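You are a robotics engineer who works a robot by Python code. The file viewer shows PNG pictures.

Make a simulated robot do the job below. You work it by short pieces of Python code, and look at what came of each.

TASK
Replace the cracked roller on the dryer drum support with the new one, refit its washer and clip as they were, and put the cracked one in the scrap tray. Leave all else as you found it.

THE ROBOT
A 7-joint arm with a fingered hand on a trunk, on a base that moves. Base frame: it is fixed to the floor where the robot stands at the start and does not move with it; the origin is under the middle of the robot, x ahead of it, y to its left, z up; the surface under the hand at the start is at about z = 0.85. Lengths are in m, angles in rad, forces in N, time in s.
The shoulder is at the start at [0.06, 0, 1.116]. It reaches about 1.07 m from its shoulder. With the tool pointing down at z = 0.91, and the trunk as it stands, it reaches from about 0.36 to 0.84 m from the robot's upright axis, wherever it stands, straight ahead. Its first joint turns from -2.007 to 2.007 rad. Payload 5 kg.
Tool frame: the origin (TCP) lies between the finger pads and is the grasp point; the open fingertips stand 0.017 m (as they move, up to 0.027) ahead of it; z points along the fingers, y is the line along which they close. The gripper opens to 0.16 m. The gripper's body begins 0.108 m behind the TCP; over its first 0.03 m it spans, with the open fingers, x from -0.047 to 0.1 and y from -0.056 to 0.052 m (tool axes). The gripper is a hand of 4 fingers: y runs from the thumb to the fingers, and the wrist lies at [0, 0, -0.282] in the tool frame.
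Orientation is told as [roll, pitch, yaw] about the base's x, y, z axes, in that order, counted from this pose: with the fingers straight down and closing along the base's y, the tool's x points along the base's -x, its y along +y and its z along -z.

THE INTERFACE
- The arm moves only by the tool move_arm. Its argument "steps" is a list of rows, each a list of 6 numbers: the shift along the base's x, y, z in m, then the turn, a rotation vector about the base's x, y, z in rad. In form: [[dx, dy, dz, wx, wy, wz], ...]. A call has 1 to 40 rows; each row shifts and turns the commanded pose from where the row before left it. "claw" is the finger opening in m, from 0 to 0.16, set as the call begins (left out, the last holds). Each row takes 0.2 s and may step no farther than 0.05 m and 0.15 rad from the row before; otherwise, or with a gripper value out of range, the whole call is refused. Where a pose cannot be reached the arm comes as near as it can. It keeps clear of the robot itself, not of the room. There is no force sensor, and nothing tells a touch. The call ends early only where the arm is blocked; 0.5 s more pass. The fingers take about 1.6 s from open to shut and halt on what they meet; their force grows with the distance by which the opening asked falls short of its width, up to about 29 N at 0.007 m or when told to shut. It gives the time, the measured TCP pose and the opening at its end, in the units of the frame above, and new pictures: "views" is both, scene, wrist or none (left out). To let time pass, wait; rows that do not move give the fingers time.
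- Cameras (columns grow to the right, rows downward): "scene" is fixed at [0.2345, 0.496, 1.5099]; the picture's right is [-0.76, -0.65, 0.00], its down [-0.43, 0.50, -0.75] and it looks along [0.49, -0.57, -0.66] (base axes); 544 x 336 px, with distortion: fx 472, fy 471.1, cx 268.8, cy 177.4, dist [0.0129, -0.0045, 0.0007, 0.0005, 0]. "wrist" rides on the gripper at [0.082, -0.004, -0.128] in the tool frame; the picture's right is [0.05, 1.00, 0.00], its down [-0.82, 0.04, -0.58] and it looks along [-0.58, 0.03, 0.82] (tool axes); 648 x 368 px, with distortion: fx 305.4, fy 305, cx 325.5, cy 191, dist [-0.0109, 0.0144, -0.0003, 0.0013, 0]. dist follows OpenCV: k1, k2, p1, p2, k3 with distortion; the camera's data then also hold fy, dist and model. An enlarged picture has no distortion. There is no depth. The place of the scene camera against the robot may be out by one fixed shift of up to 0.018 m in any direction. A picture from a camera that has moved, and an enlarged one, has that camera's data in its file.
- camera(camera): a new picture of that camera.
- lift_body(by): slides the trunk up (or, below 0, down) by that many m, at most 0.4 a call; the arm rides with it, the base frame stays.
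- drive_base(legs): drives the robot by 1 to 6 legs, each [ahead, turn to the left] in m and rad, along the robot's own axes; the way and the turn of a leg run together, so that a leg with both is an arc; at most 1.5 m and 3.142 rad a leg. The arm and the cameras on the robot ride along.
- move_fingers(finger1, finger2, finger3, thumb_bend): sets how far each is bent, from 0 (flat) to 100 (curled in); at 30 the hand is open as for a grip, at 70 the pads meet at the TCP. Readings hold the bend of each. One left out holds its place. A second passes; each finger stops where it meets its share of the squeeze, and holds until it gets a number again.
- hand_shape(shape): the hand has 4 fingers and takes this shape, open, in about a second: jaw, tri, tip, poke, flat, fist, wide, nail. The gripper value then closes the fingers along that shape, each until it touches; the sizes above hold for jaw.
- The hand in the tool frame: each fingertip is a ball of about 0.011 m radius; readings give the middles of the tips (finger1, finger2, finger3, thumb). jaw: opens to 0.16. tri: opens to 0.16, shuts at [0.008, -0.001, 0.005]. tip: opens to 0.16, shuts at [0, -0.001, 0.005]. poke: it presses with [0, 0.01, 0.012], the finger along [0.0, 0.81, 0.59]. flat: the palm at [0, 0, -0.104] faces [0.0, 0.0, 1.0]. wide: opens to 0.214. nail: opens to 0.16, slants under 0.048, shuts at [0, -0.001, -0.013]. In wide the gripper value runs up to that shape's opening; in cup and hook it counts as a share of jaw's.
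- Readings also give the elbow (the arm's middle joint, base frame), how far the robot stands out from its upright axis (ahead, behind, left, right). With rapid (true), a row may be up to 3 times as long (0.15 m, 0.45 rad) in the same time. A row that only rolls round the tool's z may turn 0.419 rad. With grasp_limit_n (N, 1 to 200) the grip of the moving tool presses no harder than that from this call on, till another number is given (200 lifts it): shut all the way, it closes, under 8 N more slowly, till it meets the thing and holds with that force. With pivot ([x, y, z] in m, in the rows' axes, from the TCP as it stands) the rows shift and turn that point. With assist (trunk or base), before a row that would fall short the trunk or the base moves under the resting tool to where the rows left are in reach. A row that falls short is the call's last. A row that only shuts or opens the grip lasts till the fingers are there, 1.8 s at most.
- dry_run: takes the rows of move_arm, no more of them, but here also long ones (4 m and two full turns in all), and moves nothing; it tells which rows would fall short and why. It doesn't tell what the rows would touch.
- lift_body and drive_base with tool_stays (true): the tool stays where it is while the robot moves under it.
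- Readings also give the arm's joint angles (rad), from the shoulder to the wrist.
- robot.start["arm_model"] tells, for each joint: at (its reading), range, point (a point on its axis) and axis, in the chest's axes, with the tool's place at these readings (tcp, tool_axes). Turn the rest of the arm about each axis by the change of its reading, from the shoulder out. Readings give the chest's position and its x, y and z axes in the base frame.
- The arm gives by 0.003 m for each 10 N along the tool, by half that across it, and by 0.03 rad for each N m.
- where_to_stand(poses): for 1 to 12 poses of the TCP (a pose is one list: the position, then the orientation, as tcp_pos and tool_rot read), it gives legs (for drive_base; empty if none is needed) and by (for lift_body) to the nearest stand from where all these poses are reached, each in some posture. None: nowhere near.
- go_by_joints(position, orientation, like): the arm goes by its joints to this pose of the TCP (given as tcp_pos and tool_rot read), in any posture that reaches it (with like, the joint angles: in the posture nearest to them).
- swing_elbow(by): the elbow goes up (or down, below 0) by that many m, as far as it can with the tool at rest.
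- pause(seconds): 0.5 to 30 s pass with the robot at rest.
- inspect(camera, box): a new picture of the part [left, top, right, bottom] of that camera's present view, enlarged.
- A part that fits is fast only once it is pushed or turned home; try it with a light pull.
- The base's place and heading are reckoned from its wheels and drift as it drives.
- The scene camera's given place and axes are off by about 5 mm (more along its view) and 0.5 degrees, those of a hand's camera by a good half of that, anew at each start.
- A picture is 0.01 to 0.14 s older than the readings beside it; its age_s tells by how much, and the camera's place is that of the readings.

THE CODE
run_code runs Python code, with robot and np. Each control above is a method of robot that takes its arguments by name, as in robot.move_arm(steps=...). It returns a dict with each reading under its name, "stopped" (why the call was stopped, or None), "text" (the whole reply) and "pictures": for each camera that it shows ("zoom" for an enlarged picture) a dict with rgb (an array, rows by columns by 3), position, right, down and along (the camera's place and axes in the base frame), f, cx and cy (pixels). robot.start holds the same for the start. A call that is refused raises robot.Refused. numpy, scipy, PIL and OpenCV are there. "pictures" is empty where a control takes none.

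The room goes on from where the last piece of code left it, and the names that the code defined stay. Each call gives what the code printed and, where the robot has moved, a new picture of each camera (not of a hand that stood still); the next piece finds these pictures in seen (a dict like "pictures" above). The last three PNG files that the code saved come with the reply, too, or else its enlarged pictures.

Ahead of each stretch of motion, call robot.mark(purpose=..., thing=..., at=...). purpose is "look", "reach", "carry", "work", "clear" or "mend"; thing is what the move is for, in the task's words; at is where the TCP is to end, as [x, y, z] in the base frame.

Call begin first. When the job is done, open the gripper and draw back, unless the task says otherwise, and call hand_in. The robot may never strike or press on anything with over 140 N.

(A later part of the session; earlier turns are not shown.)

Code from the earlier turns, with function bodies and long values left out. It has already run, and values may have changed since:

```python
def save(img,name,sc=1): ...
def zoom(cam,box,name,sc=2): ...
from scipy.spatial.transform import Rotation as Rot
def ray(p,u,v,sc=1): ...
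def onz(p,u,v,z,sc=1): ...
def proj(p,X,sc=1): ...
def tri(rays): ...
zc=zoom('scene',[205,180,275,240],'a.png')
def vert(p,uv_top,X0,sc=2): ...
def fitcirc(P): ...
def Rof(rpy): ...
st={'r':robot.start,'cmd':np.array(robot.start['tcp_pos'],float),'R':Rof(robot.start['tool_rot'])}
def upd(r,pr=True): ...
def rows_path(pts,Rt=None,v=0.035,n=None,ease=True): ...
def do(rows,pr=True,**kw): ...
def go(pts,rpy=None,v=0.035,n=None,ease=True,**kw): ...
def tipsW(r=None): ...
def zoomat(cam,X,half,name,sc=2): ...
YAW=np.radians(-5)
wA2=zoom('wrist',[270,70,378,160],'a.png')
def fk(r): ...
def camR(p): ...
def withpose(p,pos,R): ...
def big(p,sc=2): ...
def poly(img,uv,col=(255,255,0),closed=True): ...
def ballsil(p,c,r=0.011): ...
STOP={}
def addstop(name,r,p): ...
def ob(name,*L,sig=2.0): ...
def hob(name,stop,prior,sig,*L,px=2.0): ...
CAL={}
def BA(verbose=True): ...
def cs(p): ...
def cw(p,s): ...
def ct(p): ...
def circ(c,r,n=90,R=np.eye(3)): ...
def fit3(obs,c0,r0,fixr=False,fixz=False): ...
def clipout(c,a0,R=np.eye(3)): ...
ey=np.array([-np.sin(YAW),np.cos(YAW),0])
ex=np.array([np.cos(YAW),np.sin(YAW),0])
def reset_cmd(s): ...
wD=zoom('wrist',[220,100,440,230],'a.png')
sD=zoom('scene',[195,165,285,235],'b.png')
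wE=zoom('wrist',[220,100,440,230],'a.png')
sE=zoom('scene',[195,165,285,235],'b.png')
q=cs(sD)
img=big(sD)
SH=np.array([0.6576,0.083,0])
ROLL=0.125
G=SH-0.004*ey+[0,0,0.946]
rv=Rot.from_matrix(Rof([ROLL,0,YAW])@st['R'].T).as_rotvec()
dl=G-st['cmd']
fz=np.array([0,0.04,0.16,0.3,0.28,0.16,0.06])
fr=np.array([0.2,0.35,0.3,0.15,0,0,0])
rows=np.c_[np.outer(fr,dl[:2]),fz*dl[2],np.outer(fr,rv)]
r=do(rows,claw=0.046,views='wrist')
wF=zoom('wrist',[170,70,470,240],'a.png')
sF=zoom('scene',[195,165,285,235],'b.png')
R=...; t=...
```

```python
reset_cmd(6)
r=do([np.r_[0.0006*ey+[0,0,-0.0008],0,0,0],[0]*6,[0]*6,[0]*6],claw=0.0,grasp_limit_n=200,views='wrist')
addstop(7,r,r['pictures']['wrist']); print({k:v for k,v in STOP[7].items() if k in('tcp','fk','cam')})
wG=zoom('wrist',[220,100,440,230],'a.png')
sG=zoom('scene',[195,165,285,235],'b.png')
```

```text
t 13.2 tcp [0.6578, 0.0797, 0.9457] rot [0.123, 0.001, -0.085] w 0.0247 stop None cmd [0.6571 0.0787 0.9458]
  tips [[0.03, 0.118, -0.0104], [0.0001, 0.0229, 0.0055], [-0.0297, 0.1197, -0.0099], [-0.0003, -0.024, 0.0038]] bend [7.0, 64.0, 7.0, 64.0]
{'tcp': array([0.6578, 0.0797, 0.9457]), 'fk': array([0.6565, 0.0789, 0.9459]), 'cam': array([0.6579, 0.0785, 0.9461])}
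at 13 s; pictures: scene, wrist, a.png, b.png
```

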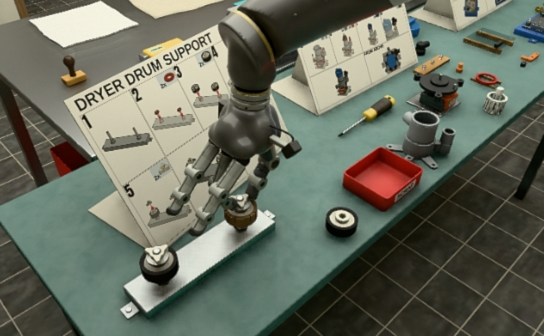

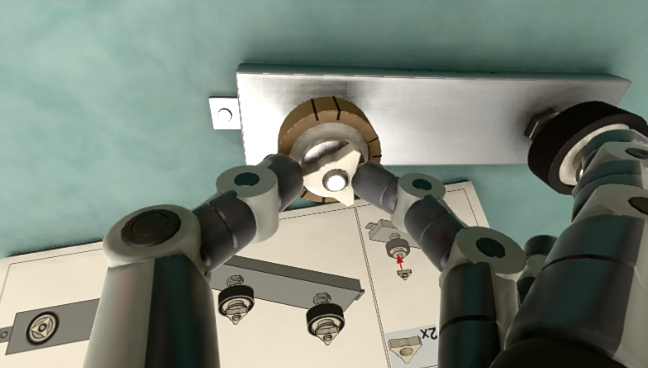

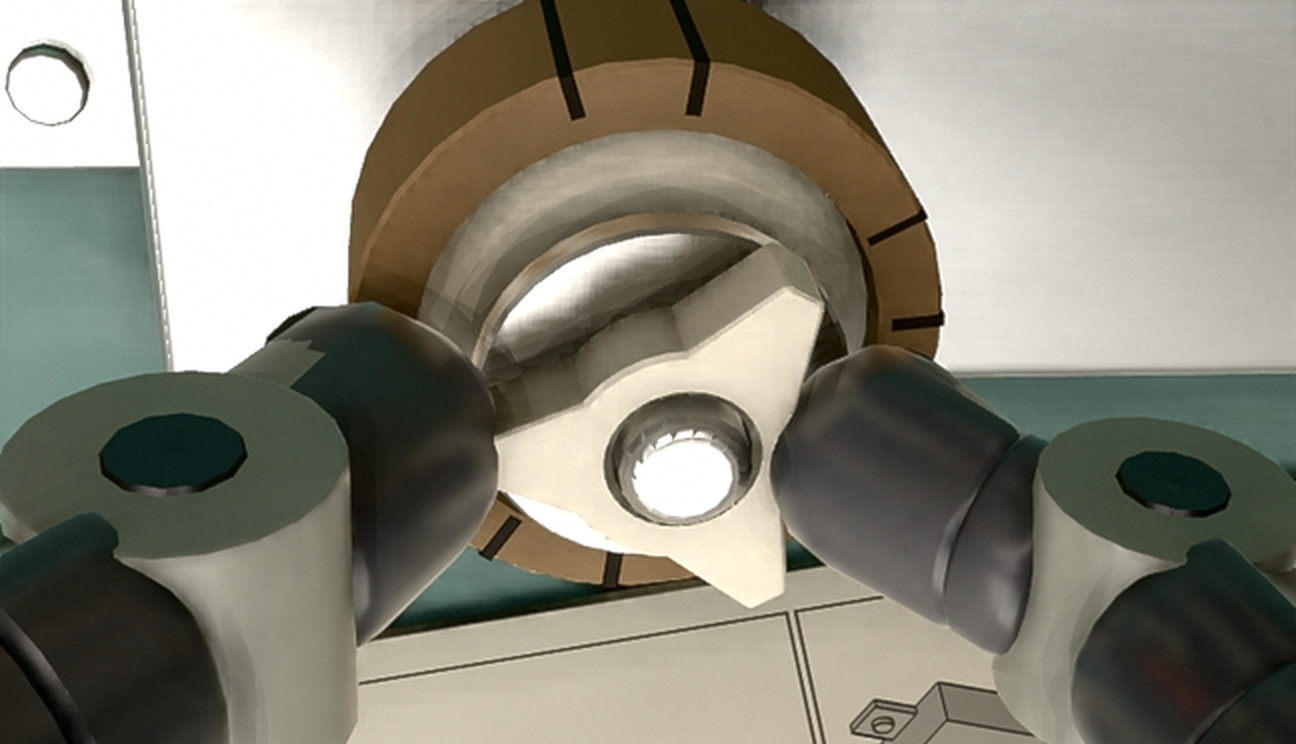

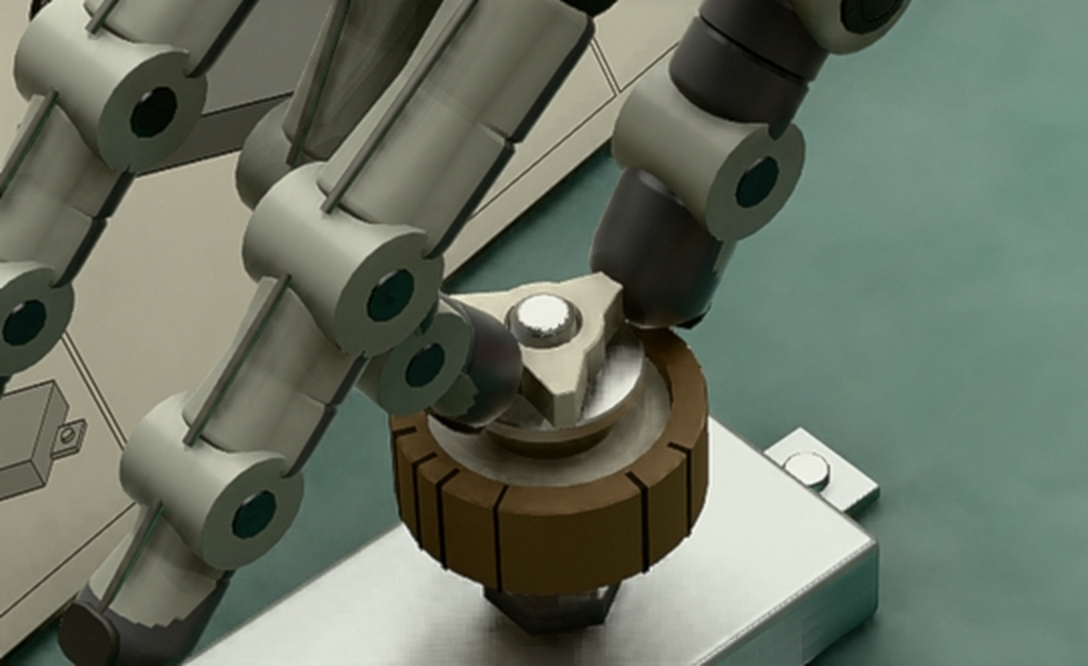

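```python
robot.mark(purpose='work',thing='clip',at=(st['cmd']+[0,0,0.02]).tolist())
r=do([[0,0,z,0,0,0] for z in (0.0015,0.002,0.002,0.002,0.0015)],views='wrist')
addstop(8,r,r['pictures']['wrist']); print({k:v for k,v in STOP[8].items() if k in('tcp','fk','cam')})
wH=zoom('wrist',[220,100,440,230],'a.png')
sH=zoom('scene',[195,165,285,235],'b.png')
```

```text
t 14.5 tcp [0.6579, 0.0784, 0.9531] rot [0.121, -0.001, -0.085] w 0.0245 stop None cmd [0.6571 0.0787 0.9548]
  tips [[0.0301, 0.0955, 0.0034], [0.0001, 0.0229, 0.0055], [-0.0304, 0.0949, 0.0038], [0.0002, -0.0238, 0.0048]] bend [27.0, 64.0, 27.0, 64.0]
{'tcp': array([0.6579, 0.0784, 0.9531]), 'fk': array([0.6566, 0.0785, 0.9538]), 'cam': array([0.658 , 0.0786, 0.9551])}
at 15 s; pictures: scene, wrist, a.png, b.png
```

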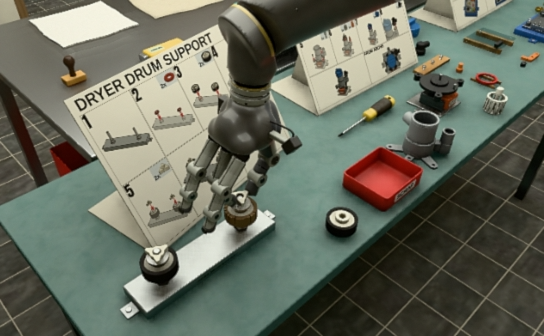

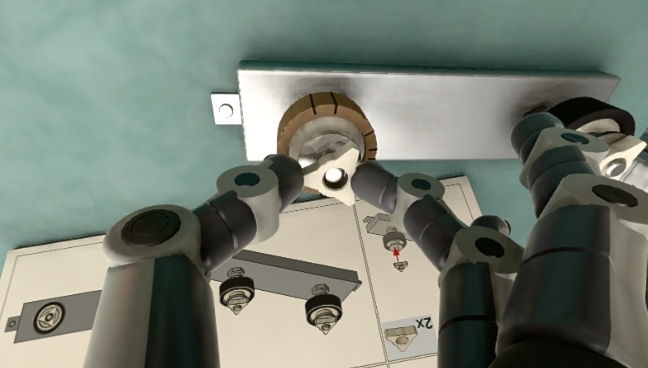

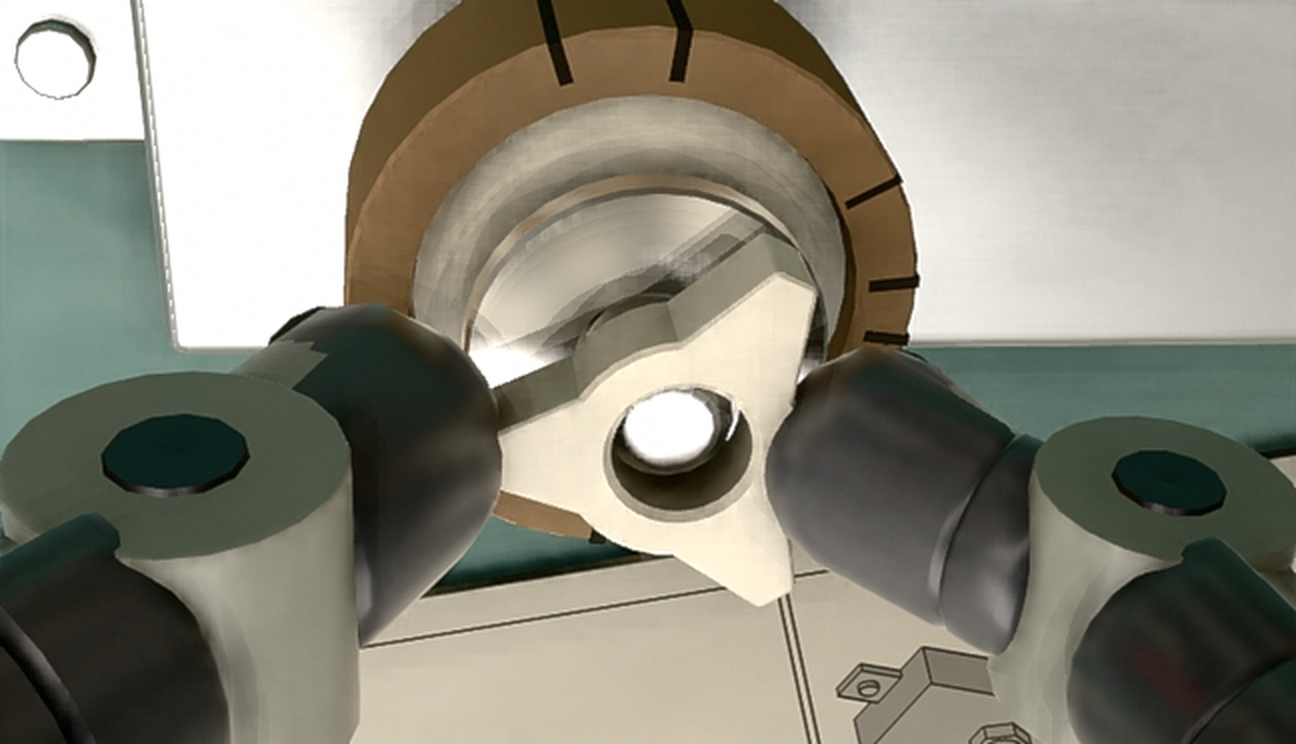

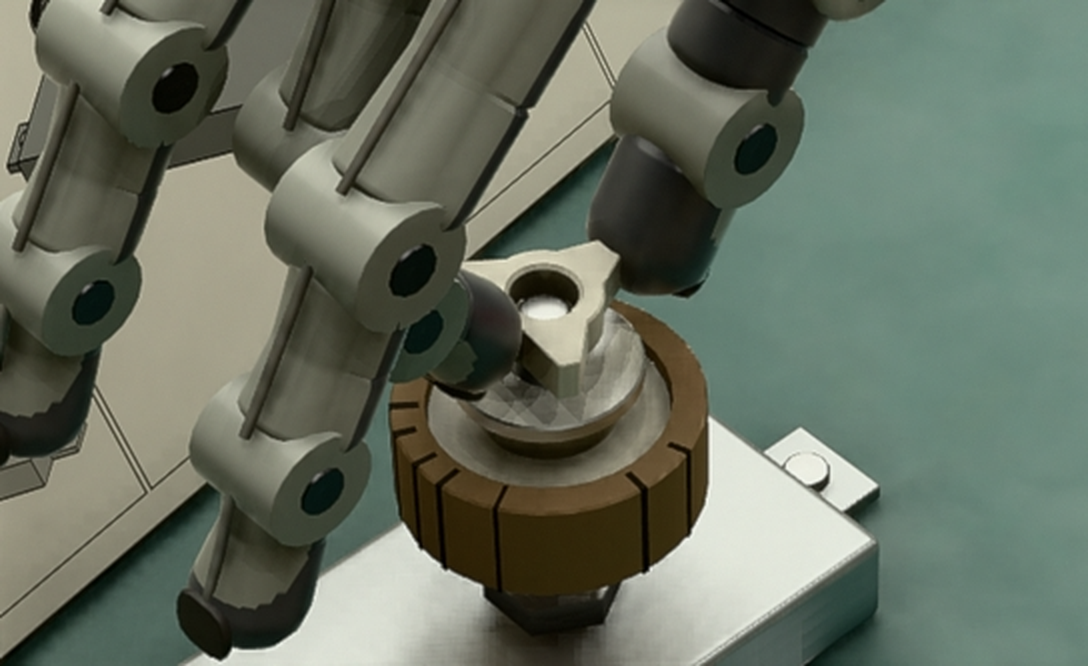

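```python
print('table z',tri([ray(cs(zc),936,412,2),ray(cw(wA2,1),481,259,2)]),tri([ray(cs(zc),932,546,2),ray(cw(wA2,1),688,76,2)]))
PK=np.array([0.55,0.085,0]); YP=np.radians(25)
st['cmd']=np.array([0.6571,0.0787,0.9548])
robot.mark(purpose='carry',thing='clip',at=[0.55,0.085,0.87])
c0=st['cmd'].copy()
up=[[0,0,0.004,0,0,0],[0,0,0.008,0,0,0]]
st['cmd']=c0+[0,0,0.012]
rows=rows_path([c0+[-0.01,0,0.03],[0.555,0.083,0.975],PK+[0,0,0.885]],Rof([0.04,0,YP]),v=0.028)
st['cmd']=c0
r=do(np.vstack([up,rows]),grasp_limit_n=12,views='wrist')
addstop(9,r,r['pictures']['wrist']); print({k:v for k,v in STOP[9].items() if k in('tcp','fk','cam')})
wI=zoom('wrist',[220,100,440,230],'a.png')
sI=zoomat('scene',PK+[0,0,0.88],45,'b.png')
```

```text
table z (array([0.6389, 0.0074, 0.8517]), [1.5614570722172277e-05, 1.561457072199692e-05]) (array([0.6185, 0.0324, 0.8524]), [0.00011174085128157587, 0.00011174085128127159])
t 17.2 tcp [0.5495, 0.0856, 0.8838] rot [0.039, -0.003, 0.436] w 0.0252 stop None cmd [0.55  0.085 0.885]
  tips [[0.0302, 0.096, 0.0038], [0.0002, 0.0239, 0.0064], [-0.0298, 0.0972, 0.003], [-0.0002, -0.0248, 0.0032]] bend [25.0, 63.0, 25.0, 64.0]
{'tcp': array([0.5495, 0.0856, 0.8838]), 'fk': array([0.5487, 0.085 , 0.8847]), 'cam': array([0.5521, 0.0864, 0.8855])}
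at 17 s; pictures: scene, wrist, a.png, b.png
```

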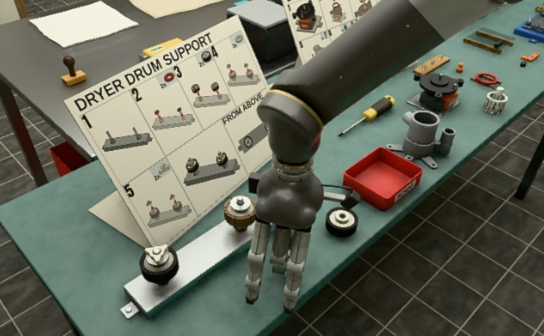

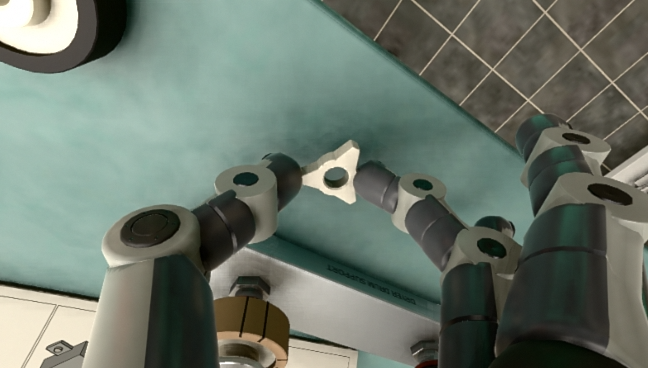

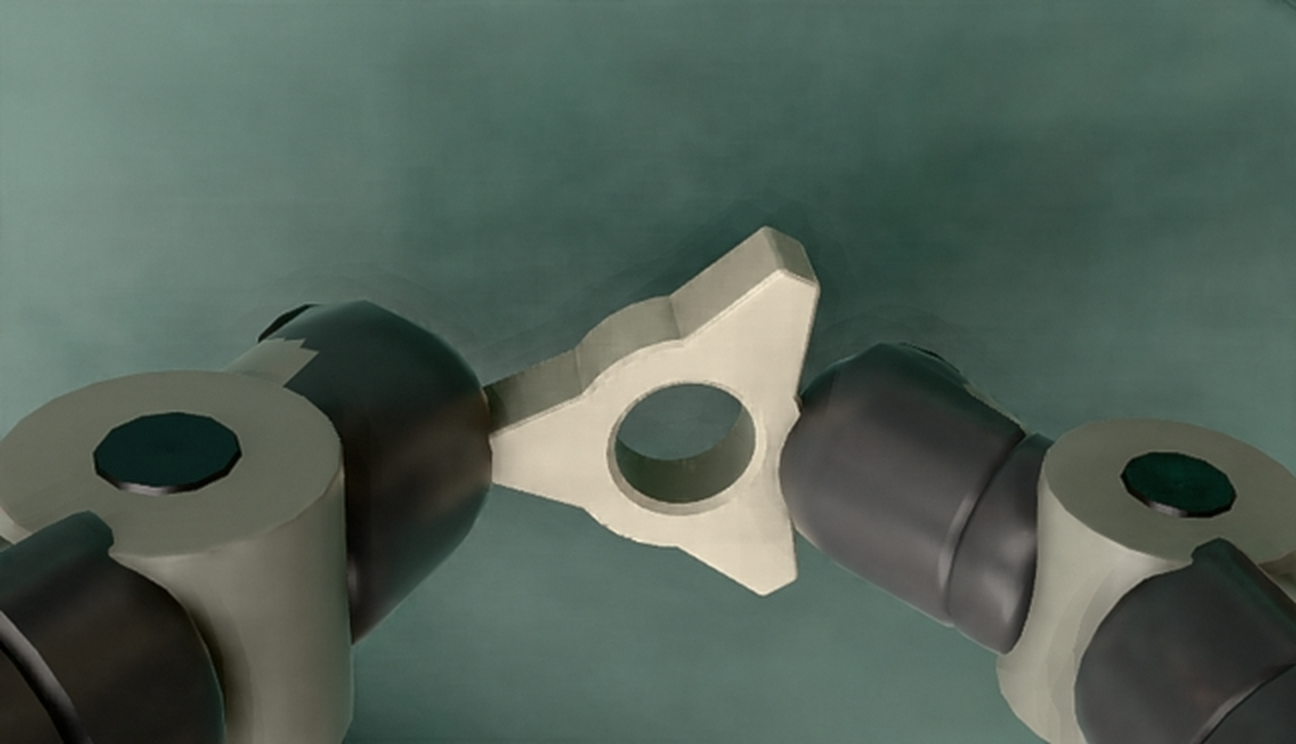

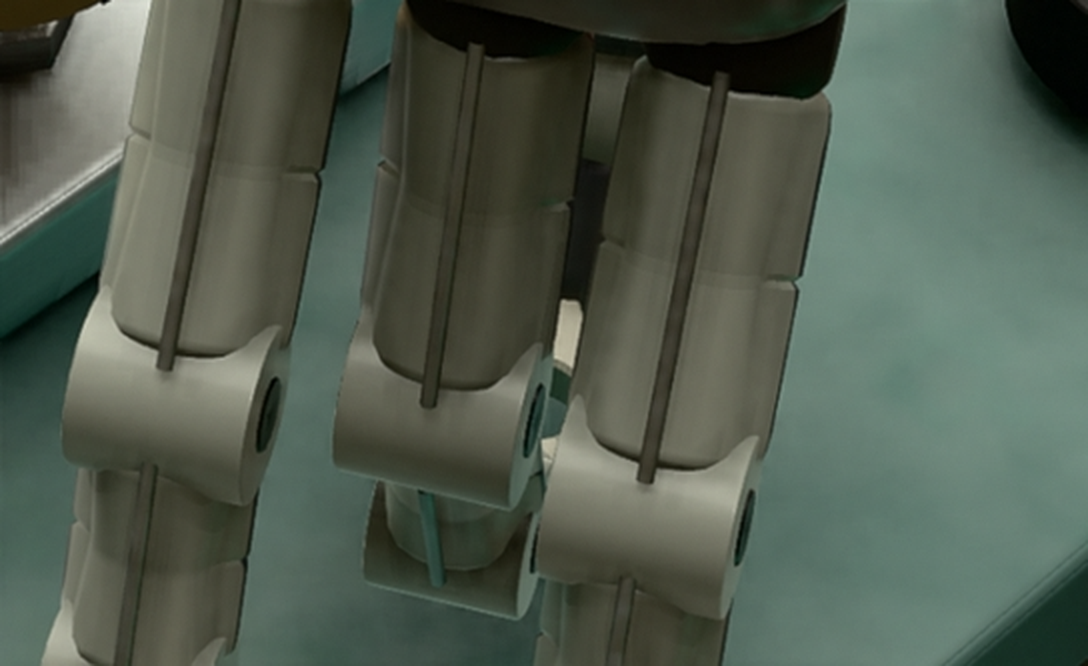

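```python
r=go(st['cmd']+[0,0,-0.0152],n=3)
robot.mark(purpose='clear',thing='clip',at=(st['cmd']+[0,0,0.03]).tolist())
r=do([[0]*6],claw=0.05,views='wrist')
addstop(10,r,r['pictures']['wrist']); print({k:v for k,v in STOP[10].items() if k in('tcp','fk','cam')})
wJ=zoom('wrist',[220,100,440,230],'a.png')
```

```text
t 18.2 tcp [0.5508, 0.0858, 0.8699] rot [0.038, -0.003, 0.435] w 0.0256 stop None cmd [0.55   0.085  0.8698]
  tips [[0.0299, 0.0967, 0.0036], [0.0002, 0.0239, 0.0064], [-0.0298, 0.0972, 0.003], [-0.0002, -0.0248, 0.0032]] bend [25.0, 63.0, 25.0, 64.0]
t 19.7 tcp [0.5512, 0.0849, 0.8708] rot [0.035, -0.003, 0.434] w 0.057 stop None cmd [0.55   0.085  0.8698]
  tips [[0.0298, 0.1239, -0.0154], [-0.0004, 0.0359, 0.0068], [-0.0303, 0.123, -0.0138], [-0.0005, -0.0446, 0.0032]] bend [2.0, 57.0, 3.0, 54.0]
{'tcp': array([0.5512, 0.0849, 0.8708]), 'fk': array([0.5493, 0.0853, 0.87  ]), 'cam': array([0.5514, 0.0862, 0.8697])}
at 20 s; pictures: scene, wrist, a.png
```

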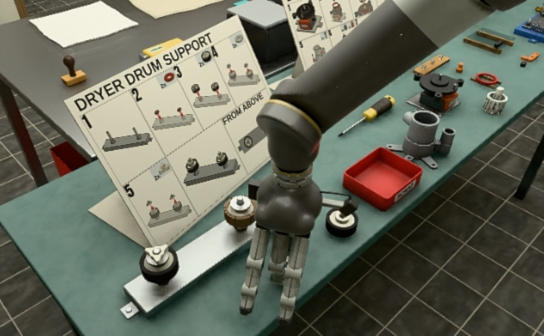

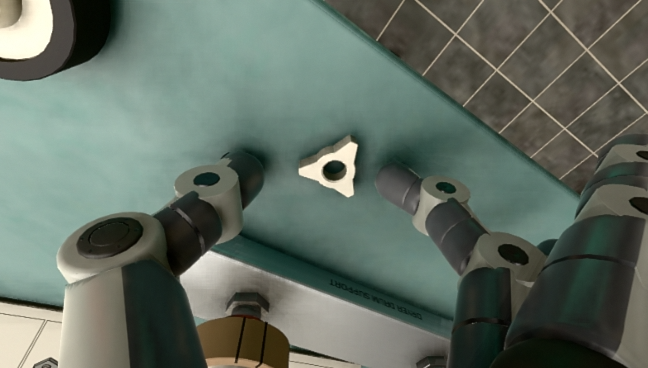

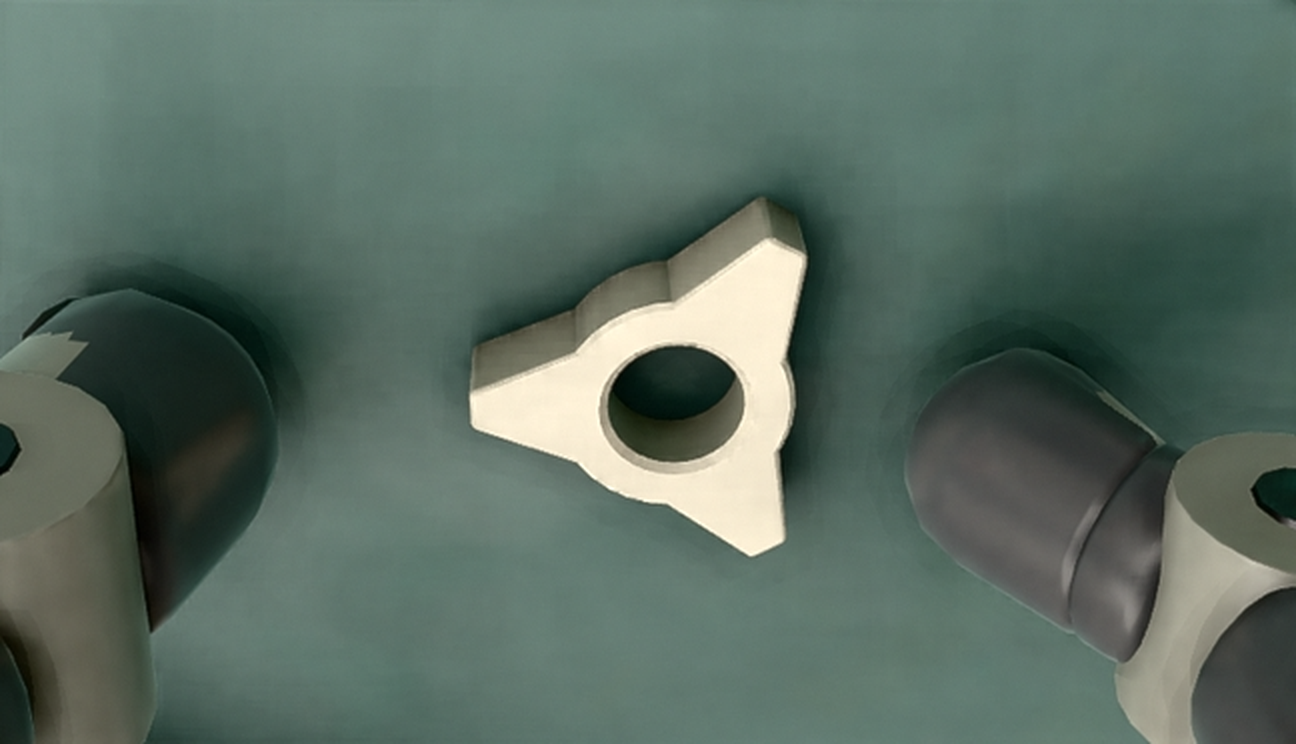

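```python
ZT=0.8515
def estpose(s):
    S=STOP[s]; t=(S['tcp']+S['fk']+np.array([0.0005,0.0003,-0.0004])+S['cam']-CAL['cb'])/3
    CAL['T'][s]=(t,S['R']); return t
estpose(10)
q=cw(wJ,10)
pts=[(772,237),(806,256),(785,541),(751,556),(472,426),(472,392)]
for z in (0.858,0.859,0.860):
    P=np.array([onz(q,u,v,z,2) for u,v in pts]);c,rr,_=fitcirc(P);print(z,c,rr,np.degrees(np.arctan2(*(P[:,:2]-c).T[::-1])))
st['cmd']=CAL['T'][10][0].copy(); print(st['cmd'])
G=SH+0.001*ey
robot.mark(purpose='reach',thing='washer',at=(G+[0,0,0.9405]).tolist())
c0=st['cmd'].copy()
r=go([c0+[0,0,0.075],[0.60,0.084,0.985],G+[0,0,0.985],G+[0,0,0.9435]],[0.02,0,YAW],v=0.035,claw=0.05,views='wrist')
addstop(11,r,r['pictures']['wrist']); print({k:v for k,v in STOP[11].items() if k in('tcp','fk','cam')})
wK=zoom('wrist',[170,70,470,240],'a.png')
sK=zoom('scene',[195,165,285,235],'b.png')
sK2=zoomat('scene',PK+[0,0,0.86],45,'c.png')
```

```text
0.858 [0.5485 0.0893] 0.019204247504309387 [-176.8916  172.2048   63.0414   51.8387  -56.9741  -68.1117]
0.859 [0.548  0.0889] 0.01906583488228181 [-176.8916  172.2048   63.0414   51.8387  -56.9741  -68.1117]
0.86 [0.5475 0.0886] 0.018927422260266613 [-176.8916  172.2048   63.0414   51.8387  -56.9741  -68.1117]
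[0.5505 0.0852 0.87  ]
t 22.2 tcp [0.6601, 0.0836, 0.9429] rot [0.022, 0.0, -0.09] w 0.0496 stop None cmd [0.6577 0.084  0.9435]
  tips [[0.0298, 0.1239, -0.0154], [-0.0004, 0.0359, 0.0068], [-0.0303, 0.123, -0.0138], [0.0001, -0.0378, 0.0054]] bend [2.0, 57.0, 2.0, 58.0]
{'tcp': array([0.6601, 0.0836, 0.9429]), 'fk': array([0.6585, 0.0833, 0.9441]), 'cam': array([0.6617, 0.0842, 0.9437])}
at 22 s; pictures: scene, wrist, a.png, b.png, c.png
```

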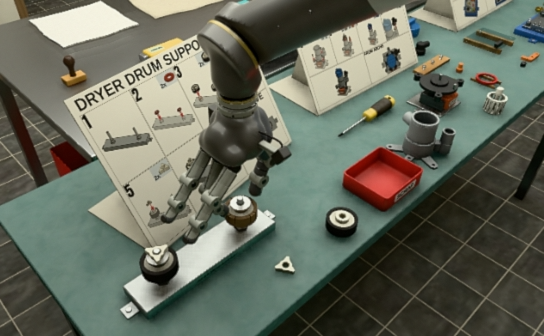

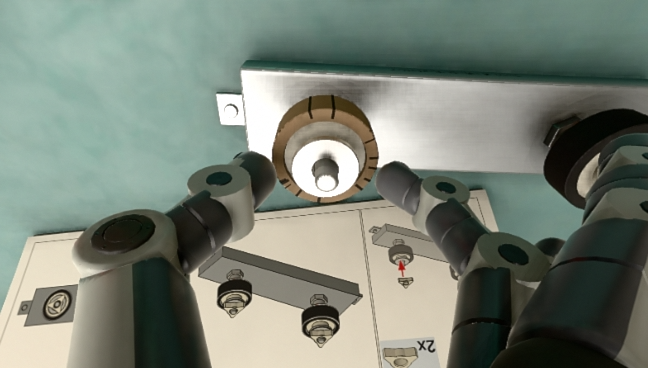

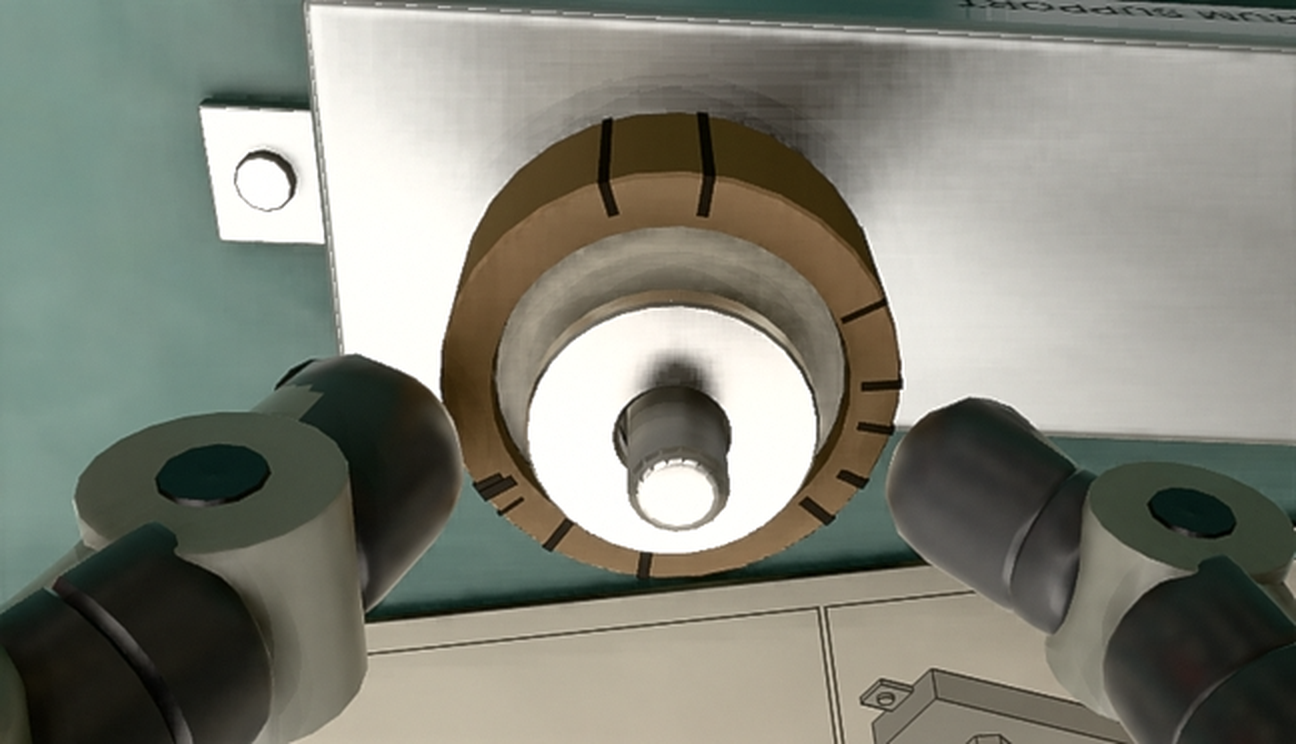

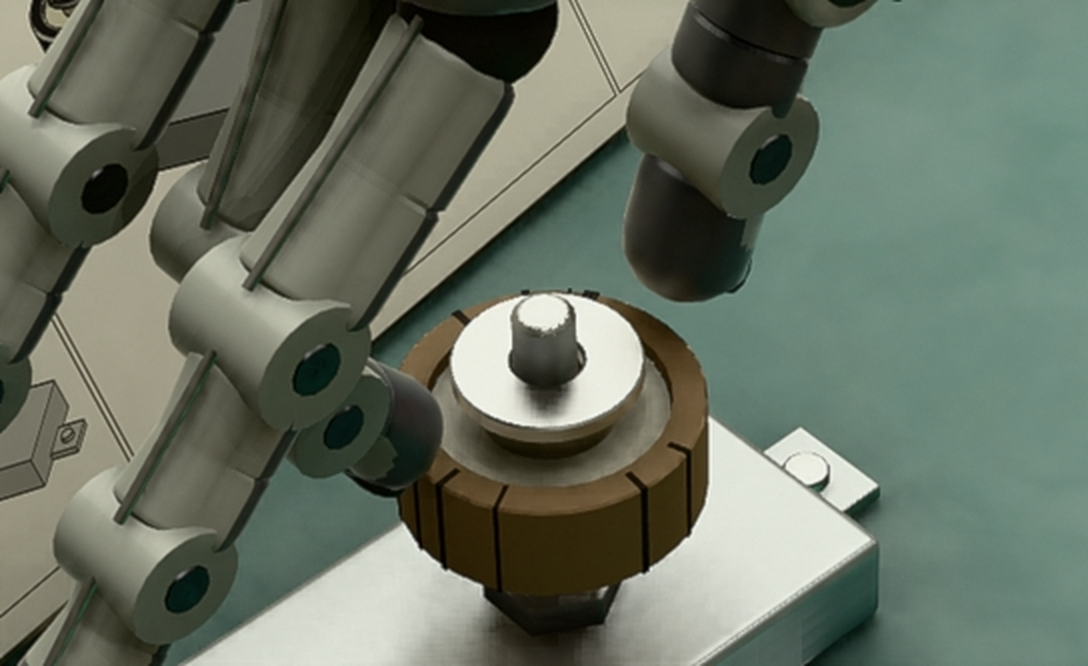

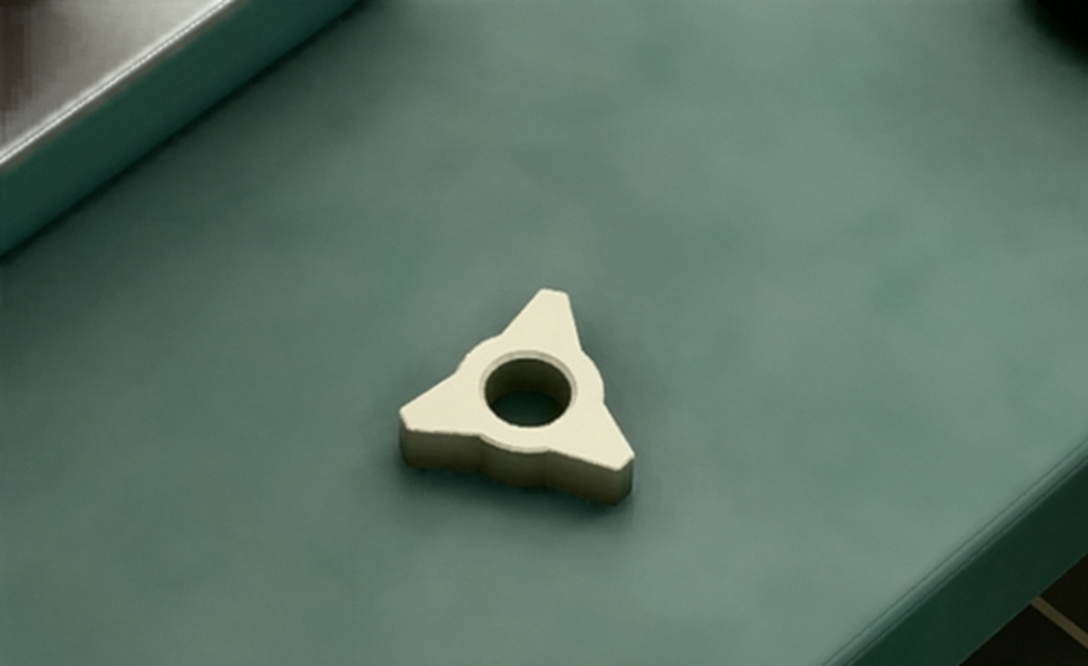

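```python
ob('rivet',(11,wK,264,182)); ob('tab1',(11,wK,201,105)); ob('tab2',(11,wK,220,239)); ob('shaft',(11,wK,677,493),sig=3)
ob('crb1',('s',sK,688,450),(11,wK,603,178),sig=3);ob('crb2',('s',sK,644,485),(11,wK,709,177),sig=3);ob('crb3',('s',sK,497,506),(11,wK,885,302),sig=3)
hob('tcap11',11,[0.0127,-0.05,-0.012],[0.0007,1,1],('s',sK,771,160),(11,wK,213,473))
hob('fcap11',11,[0.0105,0.05,-0.005],[0.001,1,1],('s',sK,343,427),(11,wK,1192,512))
for k,(a,b) in enumerate(zip([(634,457),(619,470),(409,429),(400,411),(543,290),(567,293)],[(772,237),(806,256),(785,541),(751,556),(472,426),(472,392)])):
    ob(f'pk{k}',('s',sK2,*a),(10,wJ,*b),sig=2.5)
for s in (7,8,9): STOP.pop(s,None)
d=BA(False)
t,R=CAL['T'][11]; print(t,CAL['wp'],CAL['T'][10][0])
wc,wr,e=fit3([(cs(sK),[(451,361),(465,395),(500,420),(548,429),(600,417),(633,391),(644,357),(625,318),(590,297),(500,301),(467,325)]),(cw(wK,11),[(528,425),(550,360),(600,321),(672,306),(750,325),(800,370),(818,430),(795,495),(740,540),(670,553),(600,535),(550,490)])],[0.657,0.083,0.933],0.018)
print(wc,wr,e,'in tool',R.T@(wc-t),'shaft',CAL['P']['shaft'],R.T@(CAL['P']['shaft']-t))
P=np.array([CAL['P'][f'pk{k}'] for k in range(6)]);PKC=P.mean(0);print(P,PKC,np.degrees(np.arctan2(*(P[:,:2]-PKC[:2]).T[::-1])))
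print([CAL['P'][f'crb{k}'] for k in (1,2,3)])
```

```text
[0.6596 0.083  0.9434] [ 0.0854 -0.0046 -0.1272] [0.5501 0.0851 0.87  ]
[0.6575 0.0826 0.9334] 0.017695457533355795 [-0.03 -0.27  0.06  0.46  0.44  0.29  0.04  0.01  0.36  0.33 -0.07 -0.13
  0.09 -0.1  -0.4  -0.41 -0.26 -0.04  0.04  0.28  0.04 -0.24 -0.5 ] in tool [ 0.0021 -0.0009  0.0099] shaft [0.6578 0.0829 0.9454] [ 0.0018 -0.0003 -0.002 ]
[[0.5283 0.0878 0.8594]
 [0.5284 0.0913 0.8598]
 [0.5557 0.1056 0.8598]
 [0.559  0.1038 0.8594]
 [0.5576 0.0728 0.8595]
 [0.5542 0.0712 0.8598]] [0.5472 0.0888 0.8596] [-177.1988  172.314    63.263    51.8064  -56.8731  -68.2857]
[array([0.6286, 0.0758, 0.9237]), array([0.6287, 0.0879, 0.9239]), array([0.6454, 0.1091, 0.9237])]
at 22 s; pictures: none, as the robot has not moved
```

```python
reset_cmd(11)
r=go(st['cmd']-0.0018*ex+[0,0,-0.0031],n=2)
r=do([[0]*6],claw=0.0,grasp_limit_n=8,views='wrist')
addstop(12,r,r['pictures']['wrist']); print(estpose(12))
wL=zoom('wrist',[220,100,440,230],'a.png')
sL=zoom('scene',[195,165,285,235],'b.png')
```

```text
t 22.9 tcp [0.6561, 0.0845, 0.9399] rot [0.022, -0.002, -0.088] w 0.0496 stop None cmd [0.6578 0.0832 0.9403]
  tips [[0.0298, 0.1239, -0.0154], [-0.0004, 0.0359, 0.0068], [-0.0303, 0.123, -0.0138], [0.0001, -0.0378, 0.0054]] bend [2.0, 57.0, 2.0, 58.0]
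t 24.4 tcp [0.6559, 0.0845, 0.94] rot [0.025, -0.005, -0.086] w 0.0331 stop None cmd [0.6578 0.0832 0.9403]
  tips [[0.0297, 0.1155, -0.0074], [0.0001, 0.0289, 0.0071], [-0.0298, 0.1114, -0.0036], [0.0001, -0.0278, 0.0037]] bend [10.0, 61.0, 13.0, 62.0]
[0.6557 0.0845 0.9399]
at 24 s; pictures: scene, wrist, a.png, b.png
```

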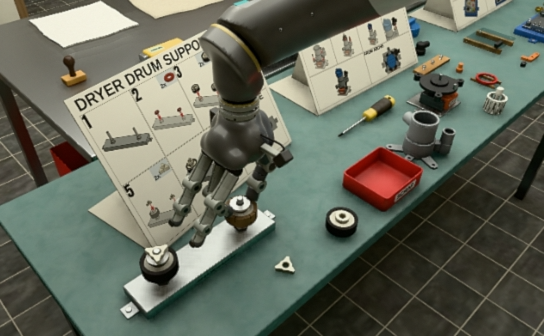

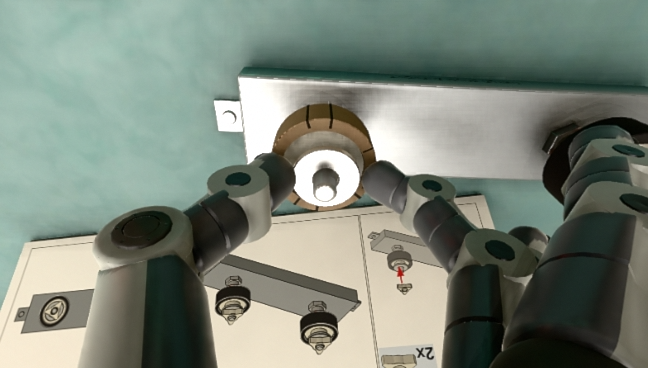

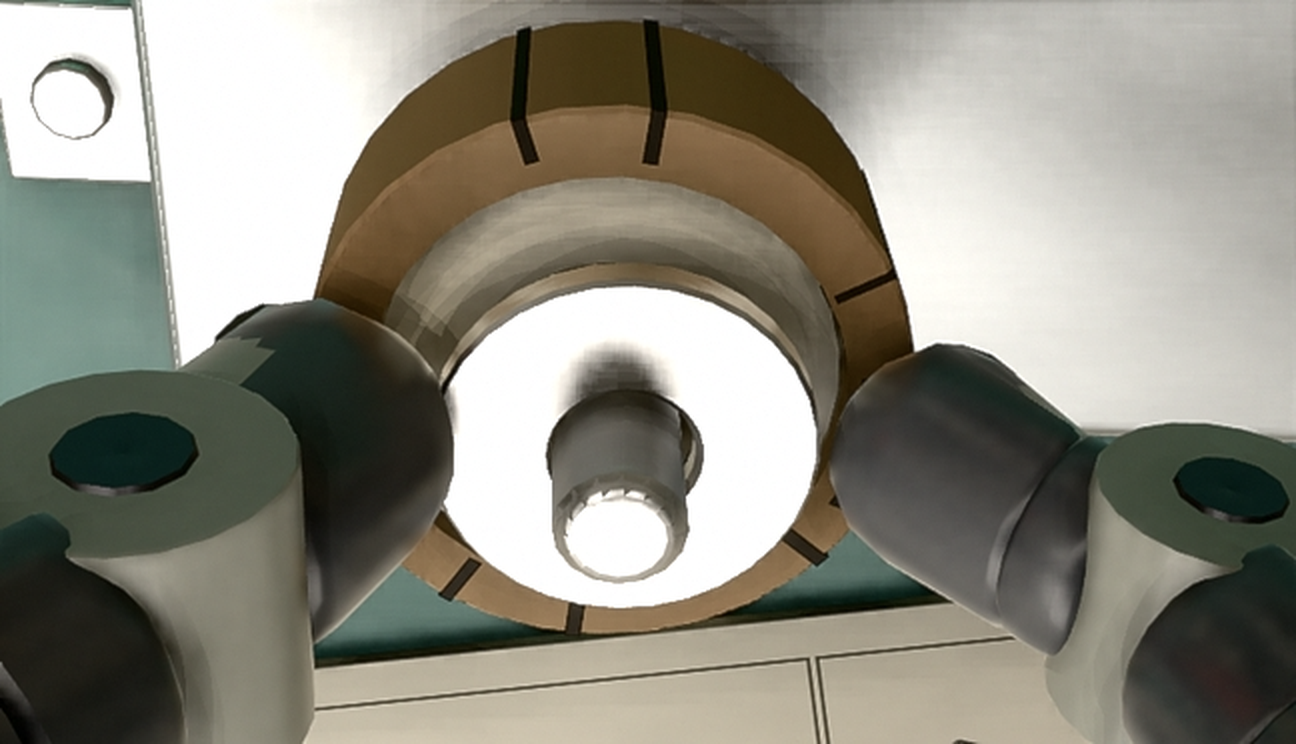

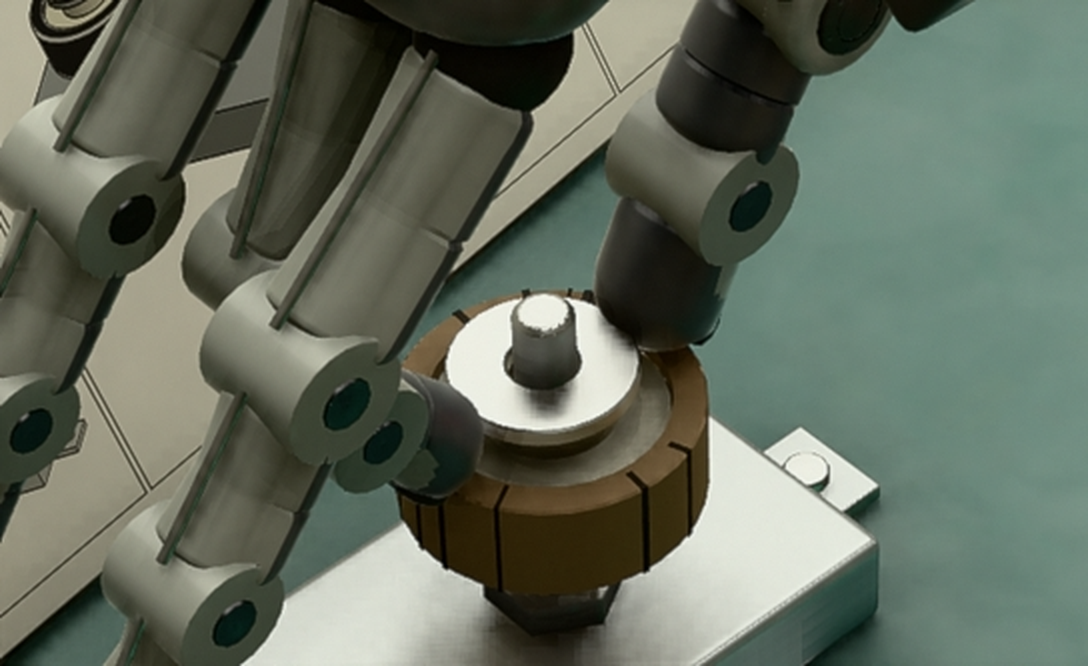

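```python
st['cmd']=np.array([0.6556,0.0841,0.9402])
r=do([[0.0014,-0.0008,0.0008,0,0,0],[0]*6,[0]*6],views='wrist')
addstop(13,r,r['pictures']['wrist']); print(estpose(13))
wM=zoom('wrist',[220,100,440,230],'a.png')
sM=zoom('scene',[195,165,285,235],'b.png')
```

```text
t 25.3 tcp [0.6564, 0.084, 0.9404] rot [0.026, 0.0, -0.088] w 0.0324 stop None cmd [0.657  0.0833 0.941 ]
  tips [[0.0299, 0.099, 0.0042], [0.0001, 0.0289, 0.0071], [-0.0306, 0.097, 0.0028], [0.0001, -0.0278, 0.0037]] bend [24.0, 60.0, 25.0, 62.0]
[0.6559 0.0842 0.9401]
at 25 s; pictures: scene, wrist, a.png, b.png
```

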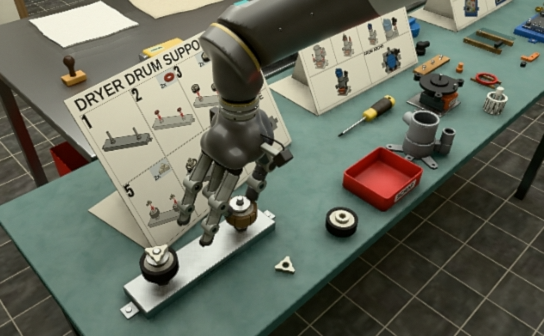

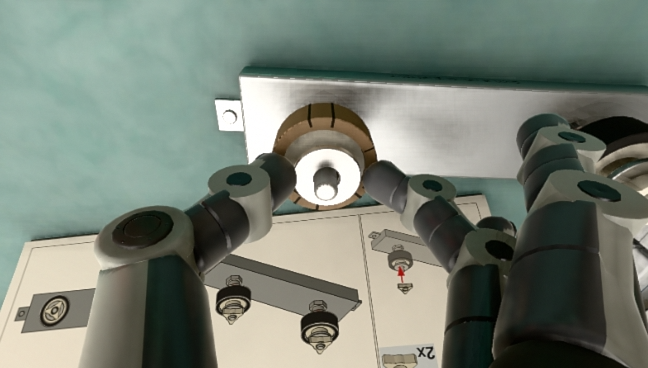

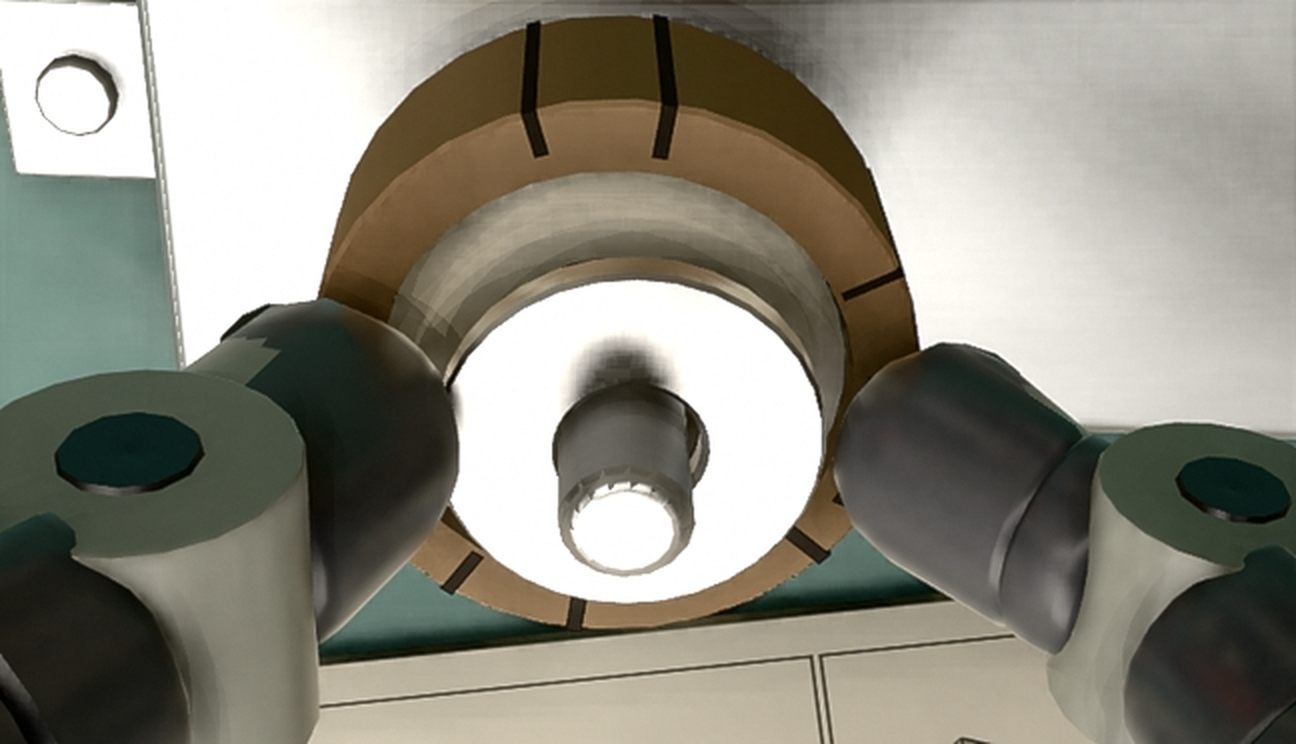

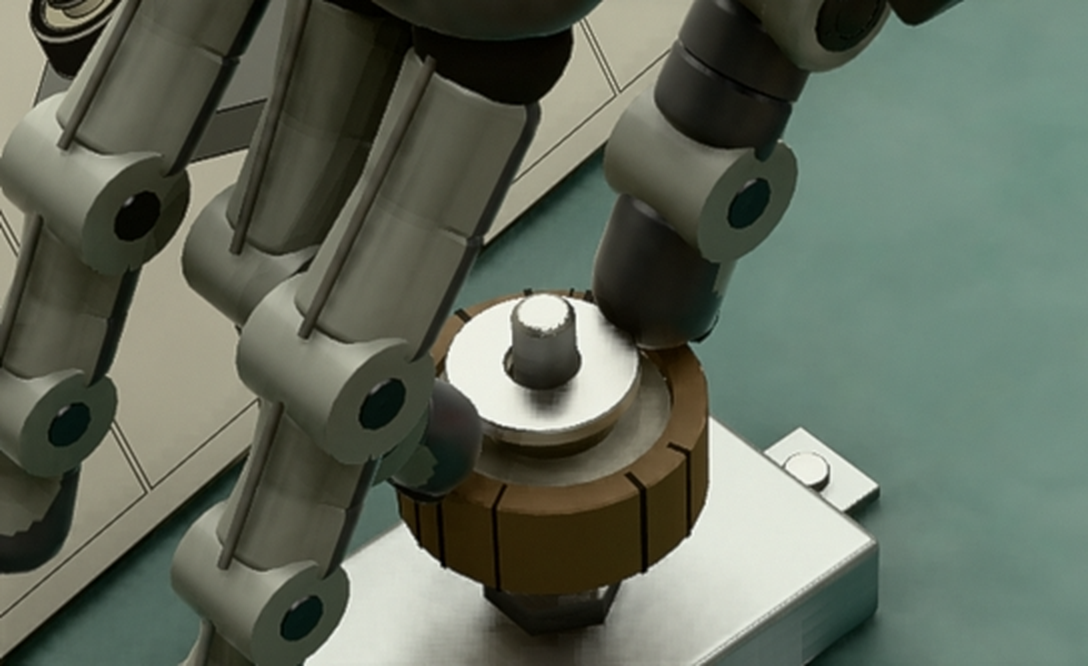

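```python
r=go(st['cmd']+[0.0003,0,0.0006],[0.06,0,YAW],n=2)
r=do([[0]*6],views='wrist')
addstop(14,r,r['pictures']['wrist']); print(estpose(14))
wN=zoom('wrist',[220,100,440,230],'a.png')
sN=zoom('scene',[195,165,285,235],'b.png')
```

```text
t 26.0 tcp [0.6578, 0.0835, 0.9399] rot [0.056, 0.001, -0.087] w 0.0321 stop None cmd [0.6573 0.0833 0.9416]
  tips [[0.0304, 0.0949, 0.0039], [0.0001, 0.0289, 0.0071], [-0.0301, 0.0952, 0.004], [0.0001, -0.0278, 0.0037]] bend [27.0, 60.0, 27.0, 62.0]
t 26.2 tcp [0.6578, 0.0836, 0.94] rot [0.056, 0.001, -0.087] w 0.0319 stop None cmd [0.6573 0.0833 0.9416]
  tips [[0.0304, 0.0949, 0.0039], [0.0001, 0.0289, 0.0071], [-0.0301, 0.0952, 0.004], [0.0001, -0.0278, 0.0037]] bend [27.0, 60.0, 27.0, 62.0]
[0.6566 0.0836 0.9405]
at 26 s; pictures: scene, wrist, a.png, b.png
```

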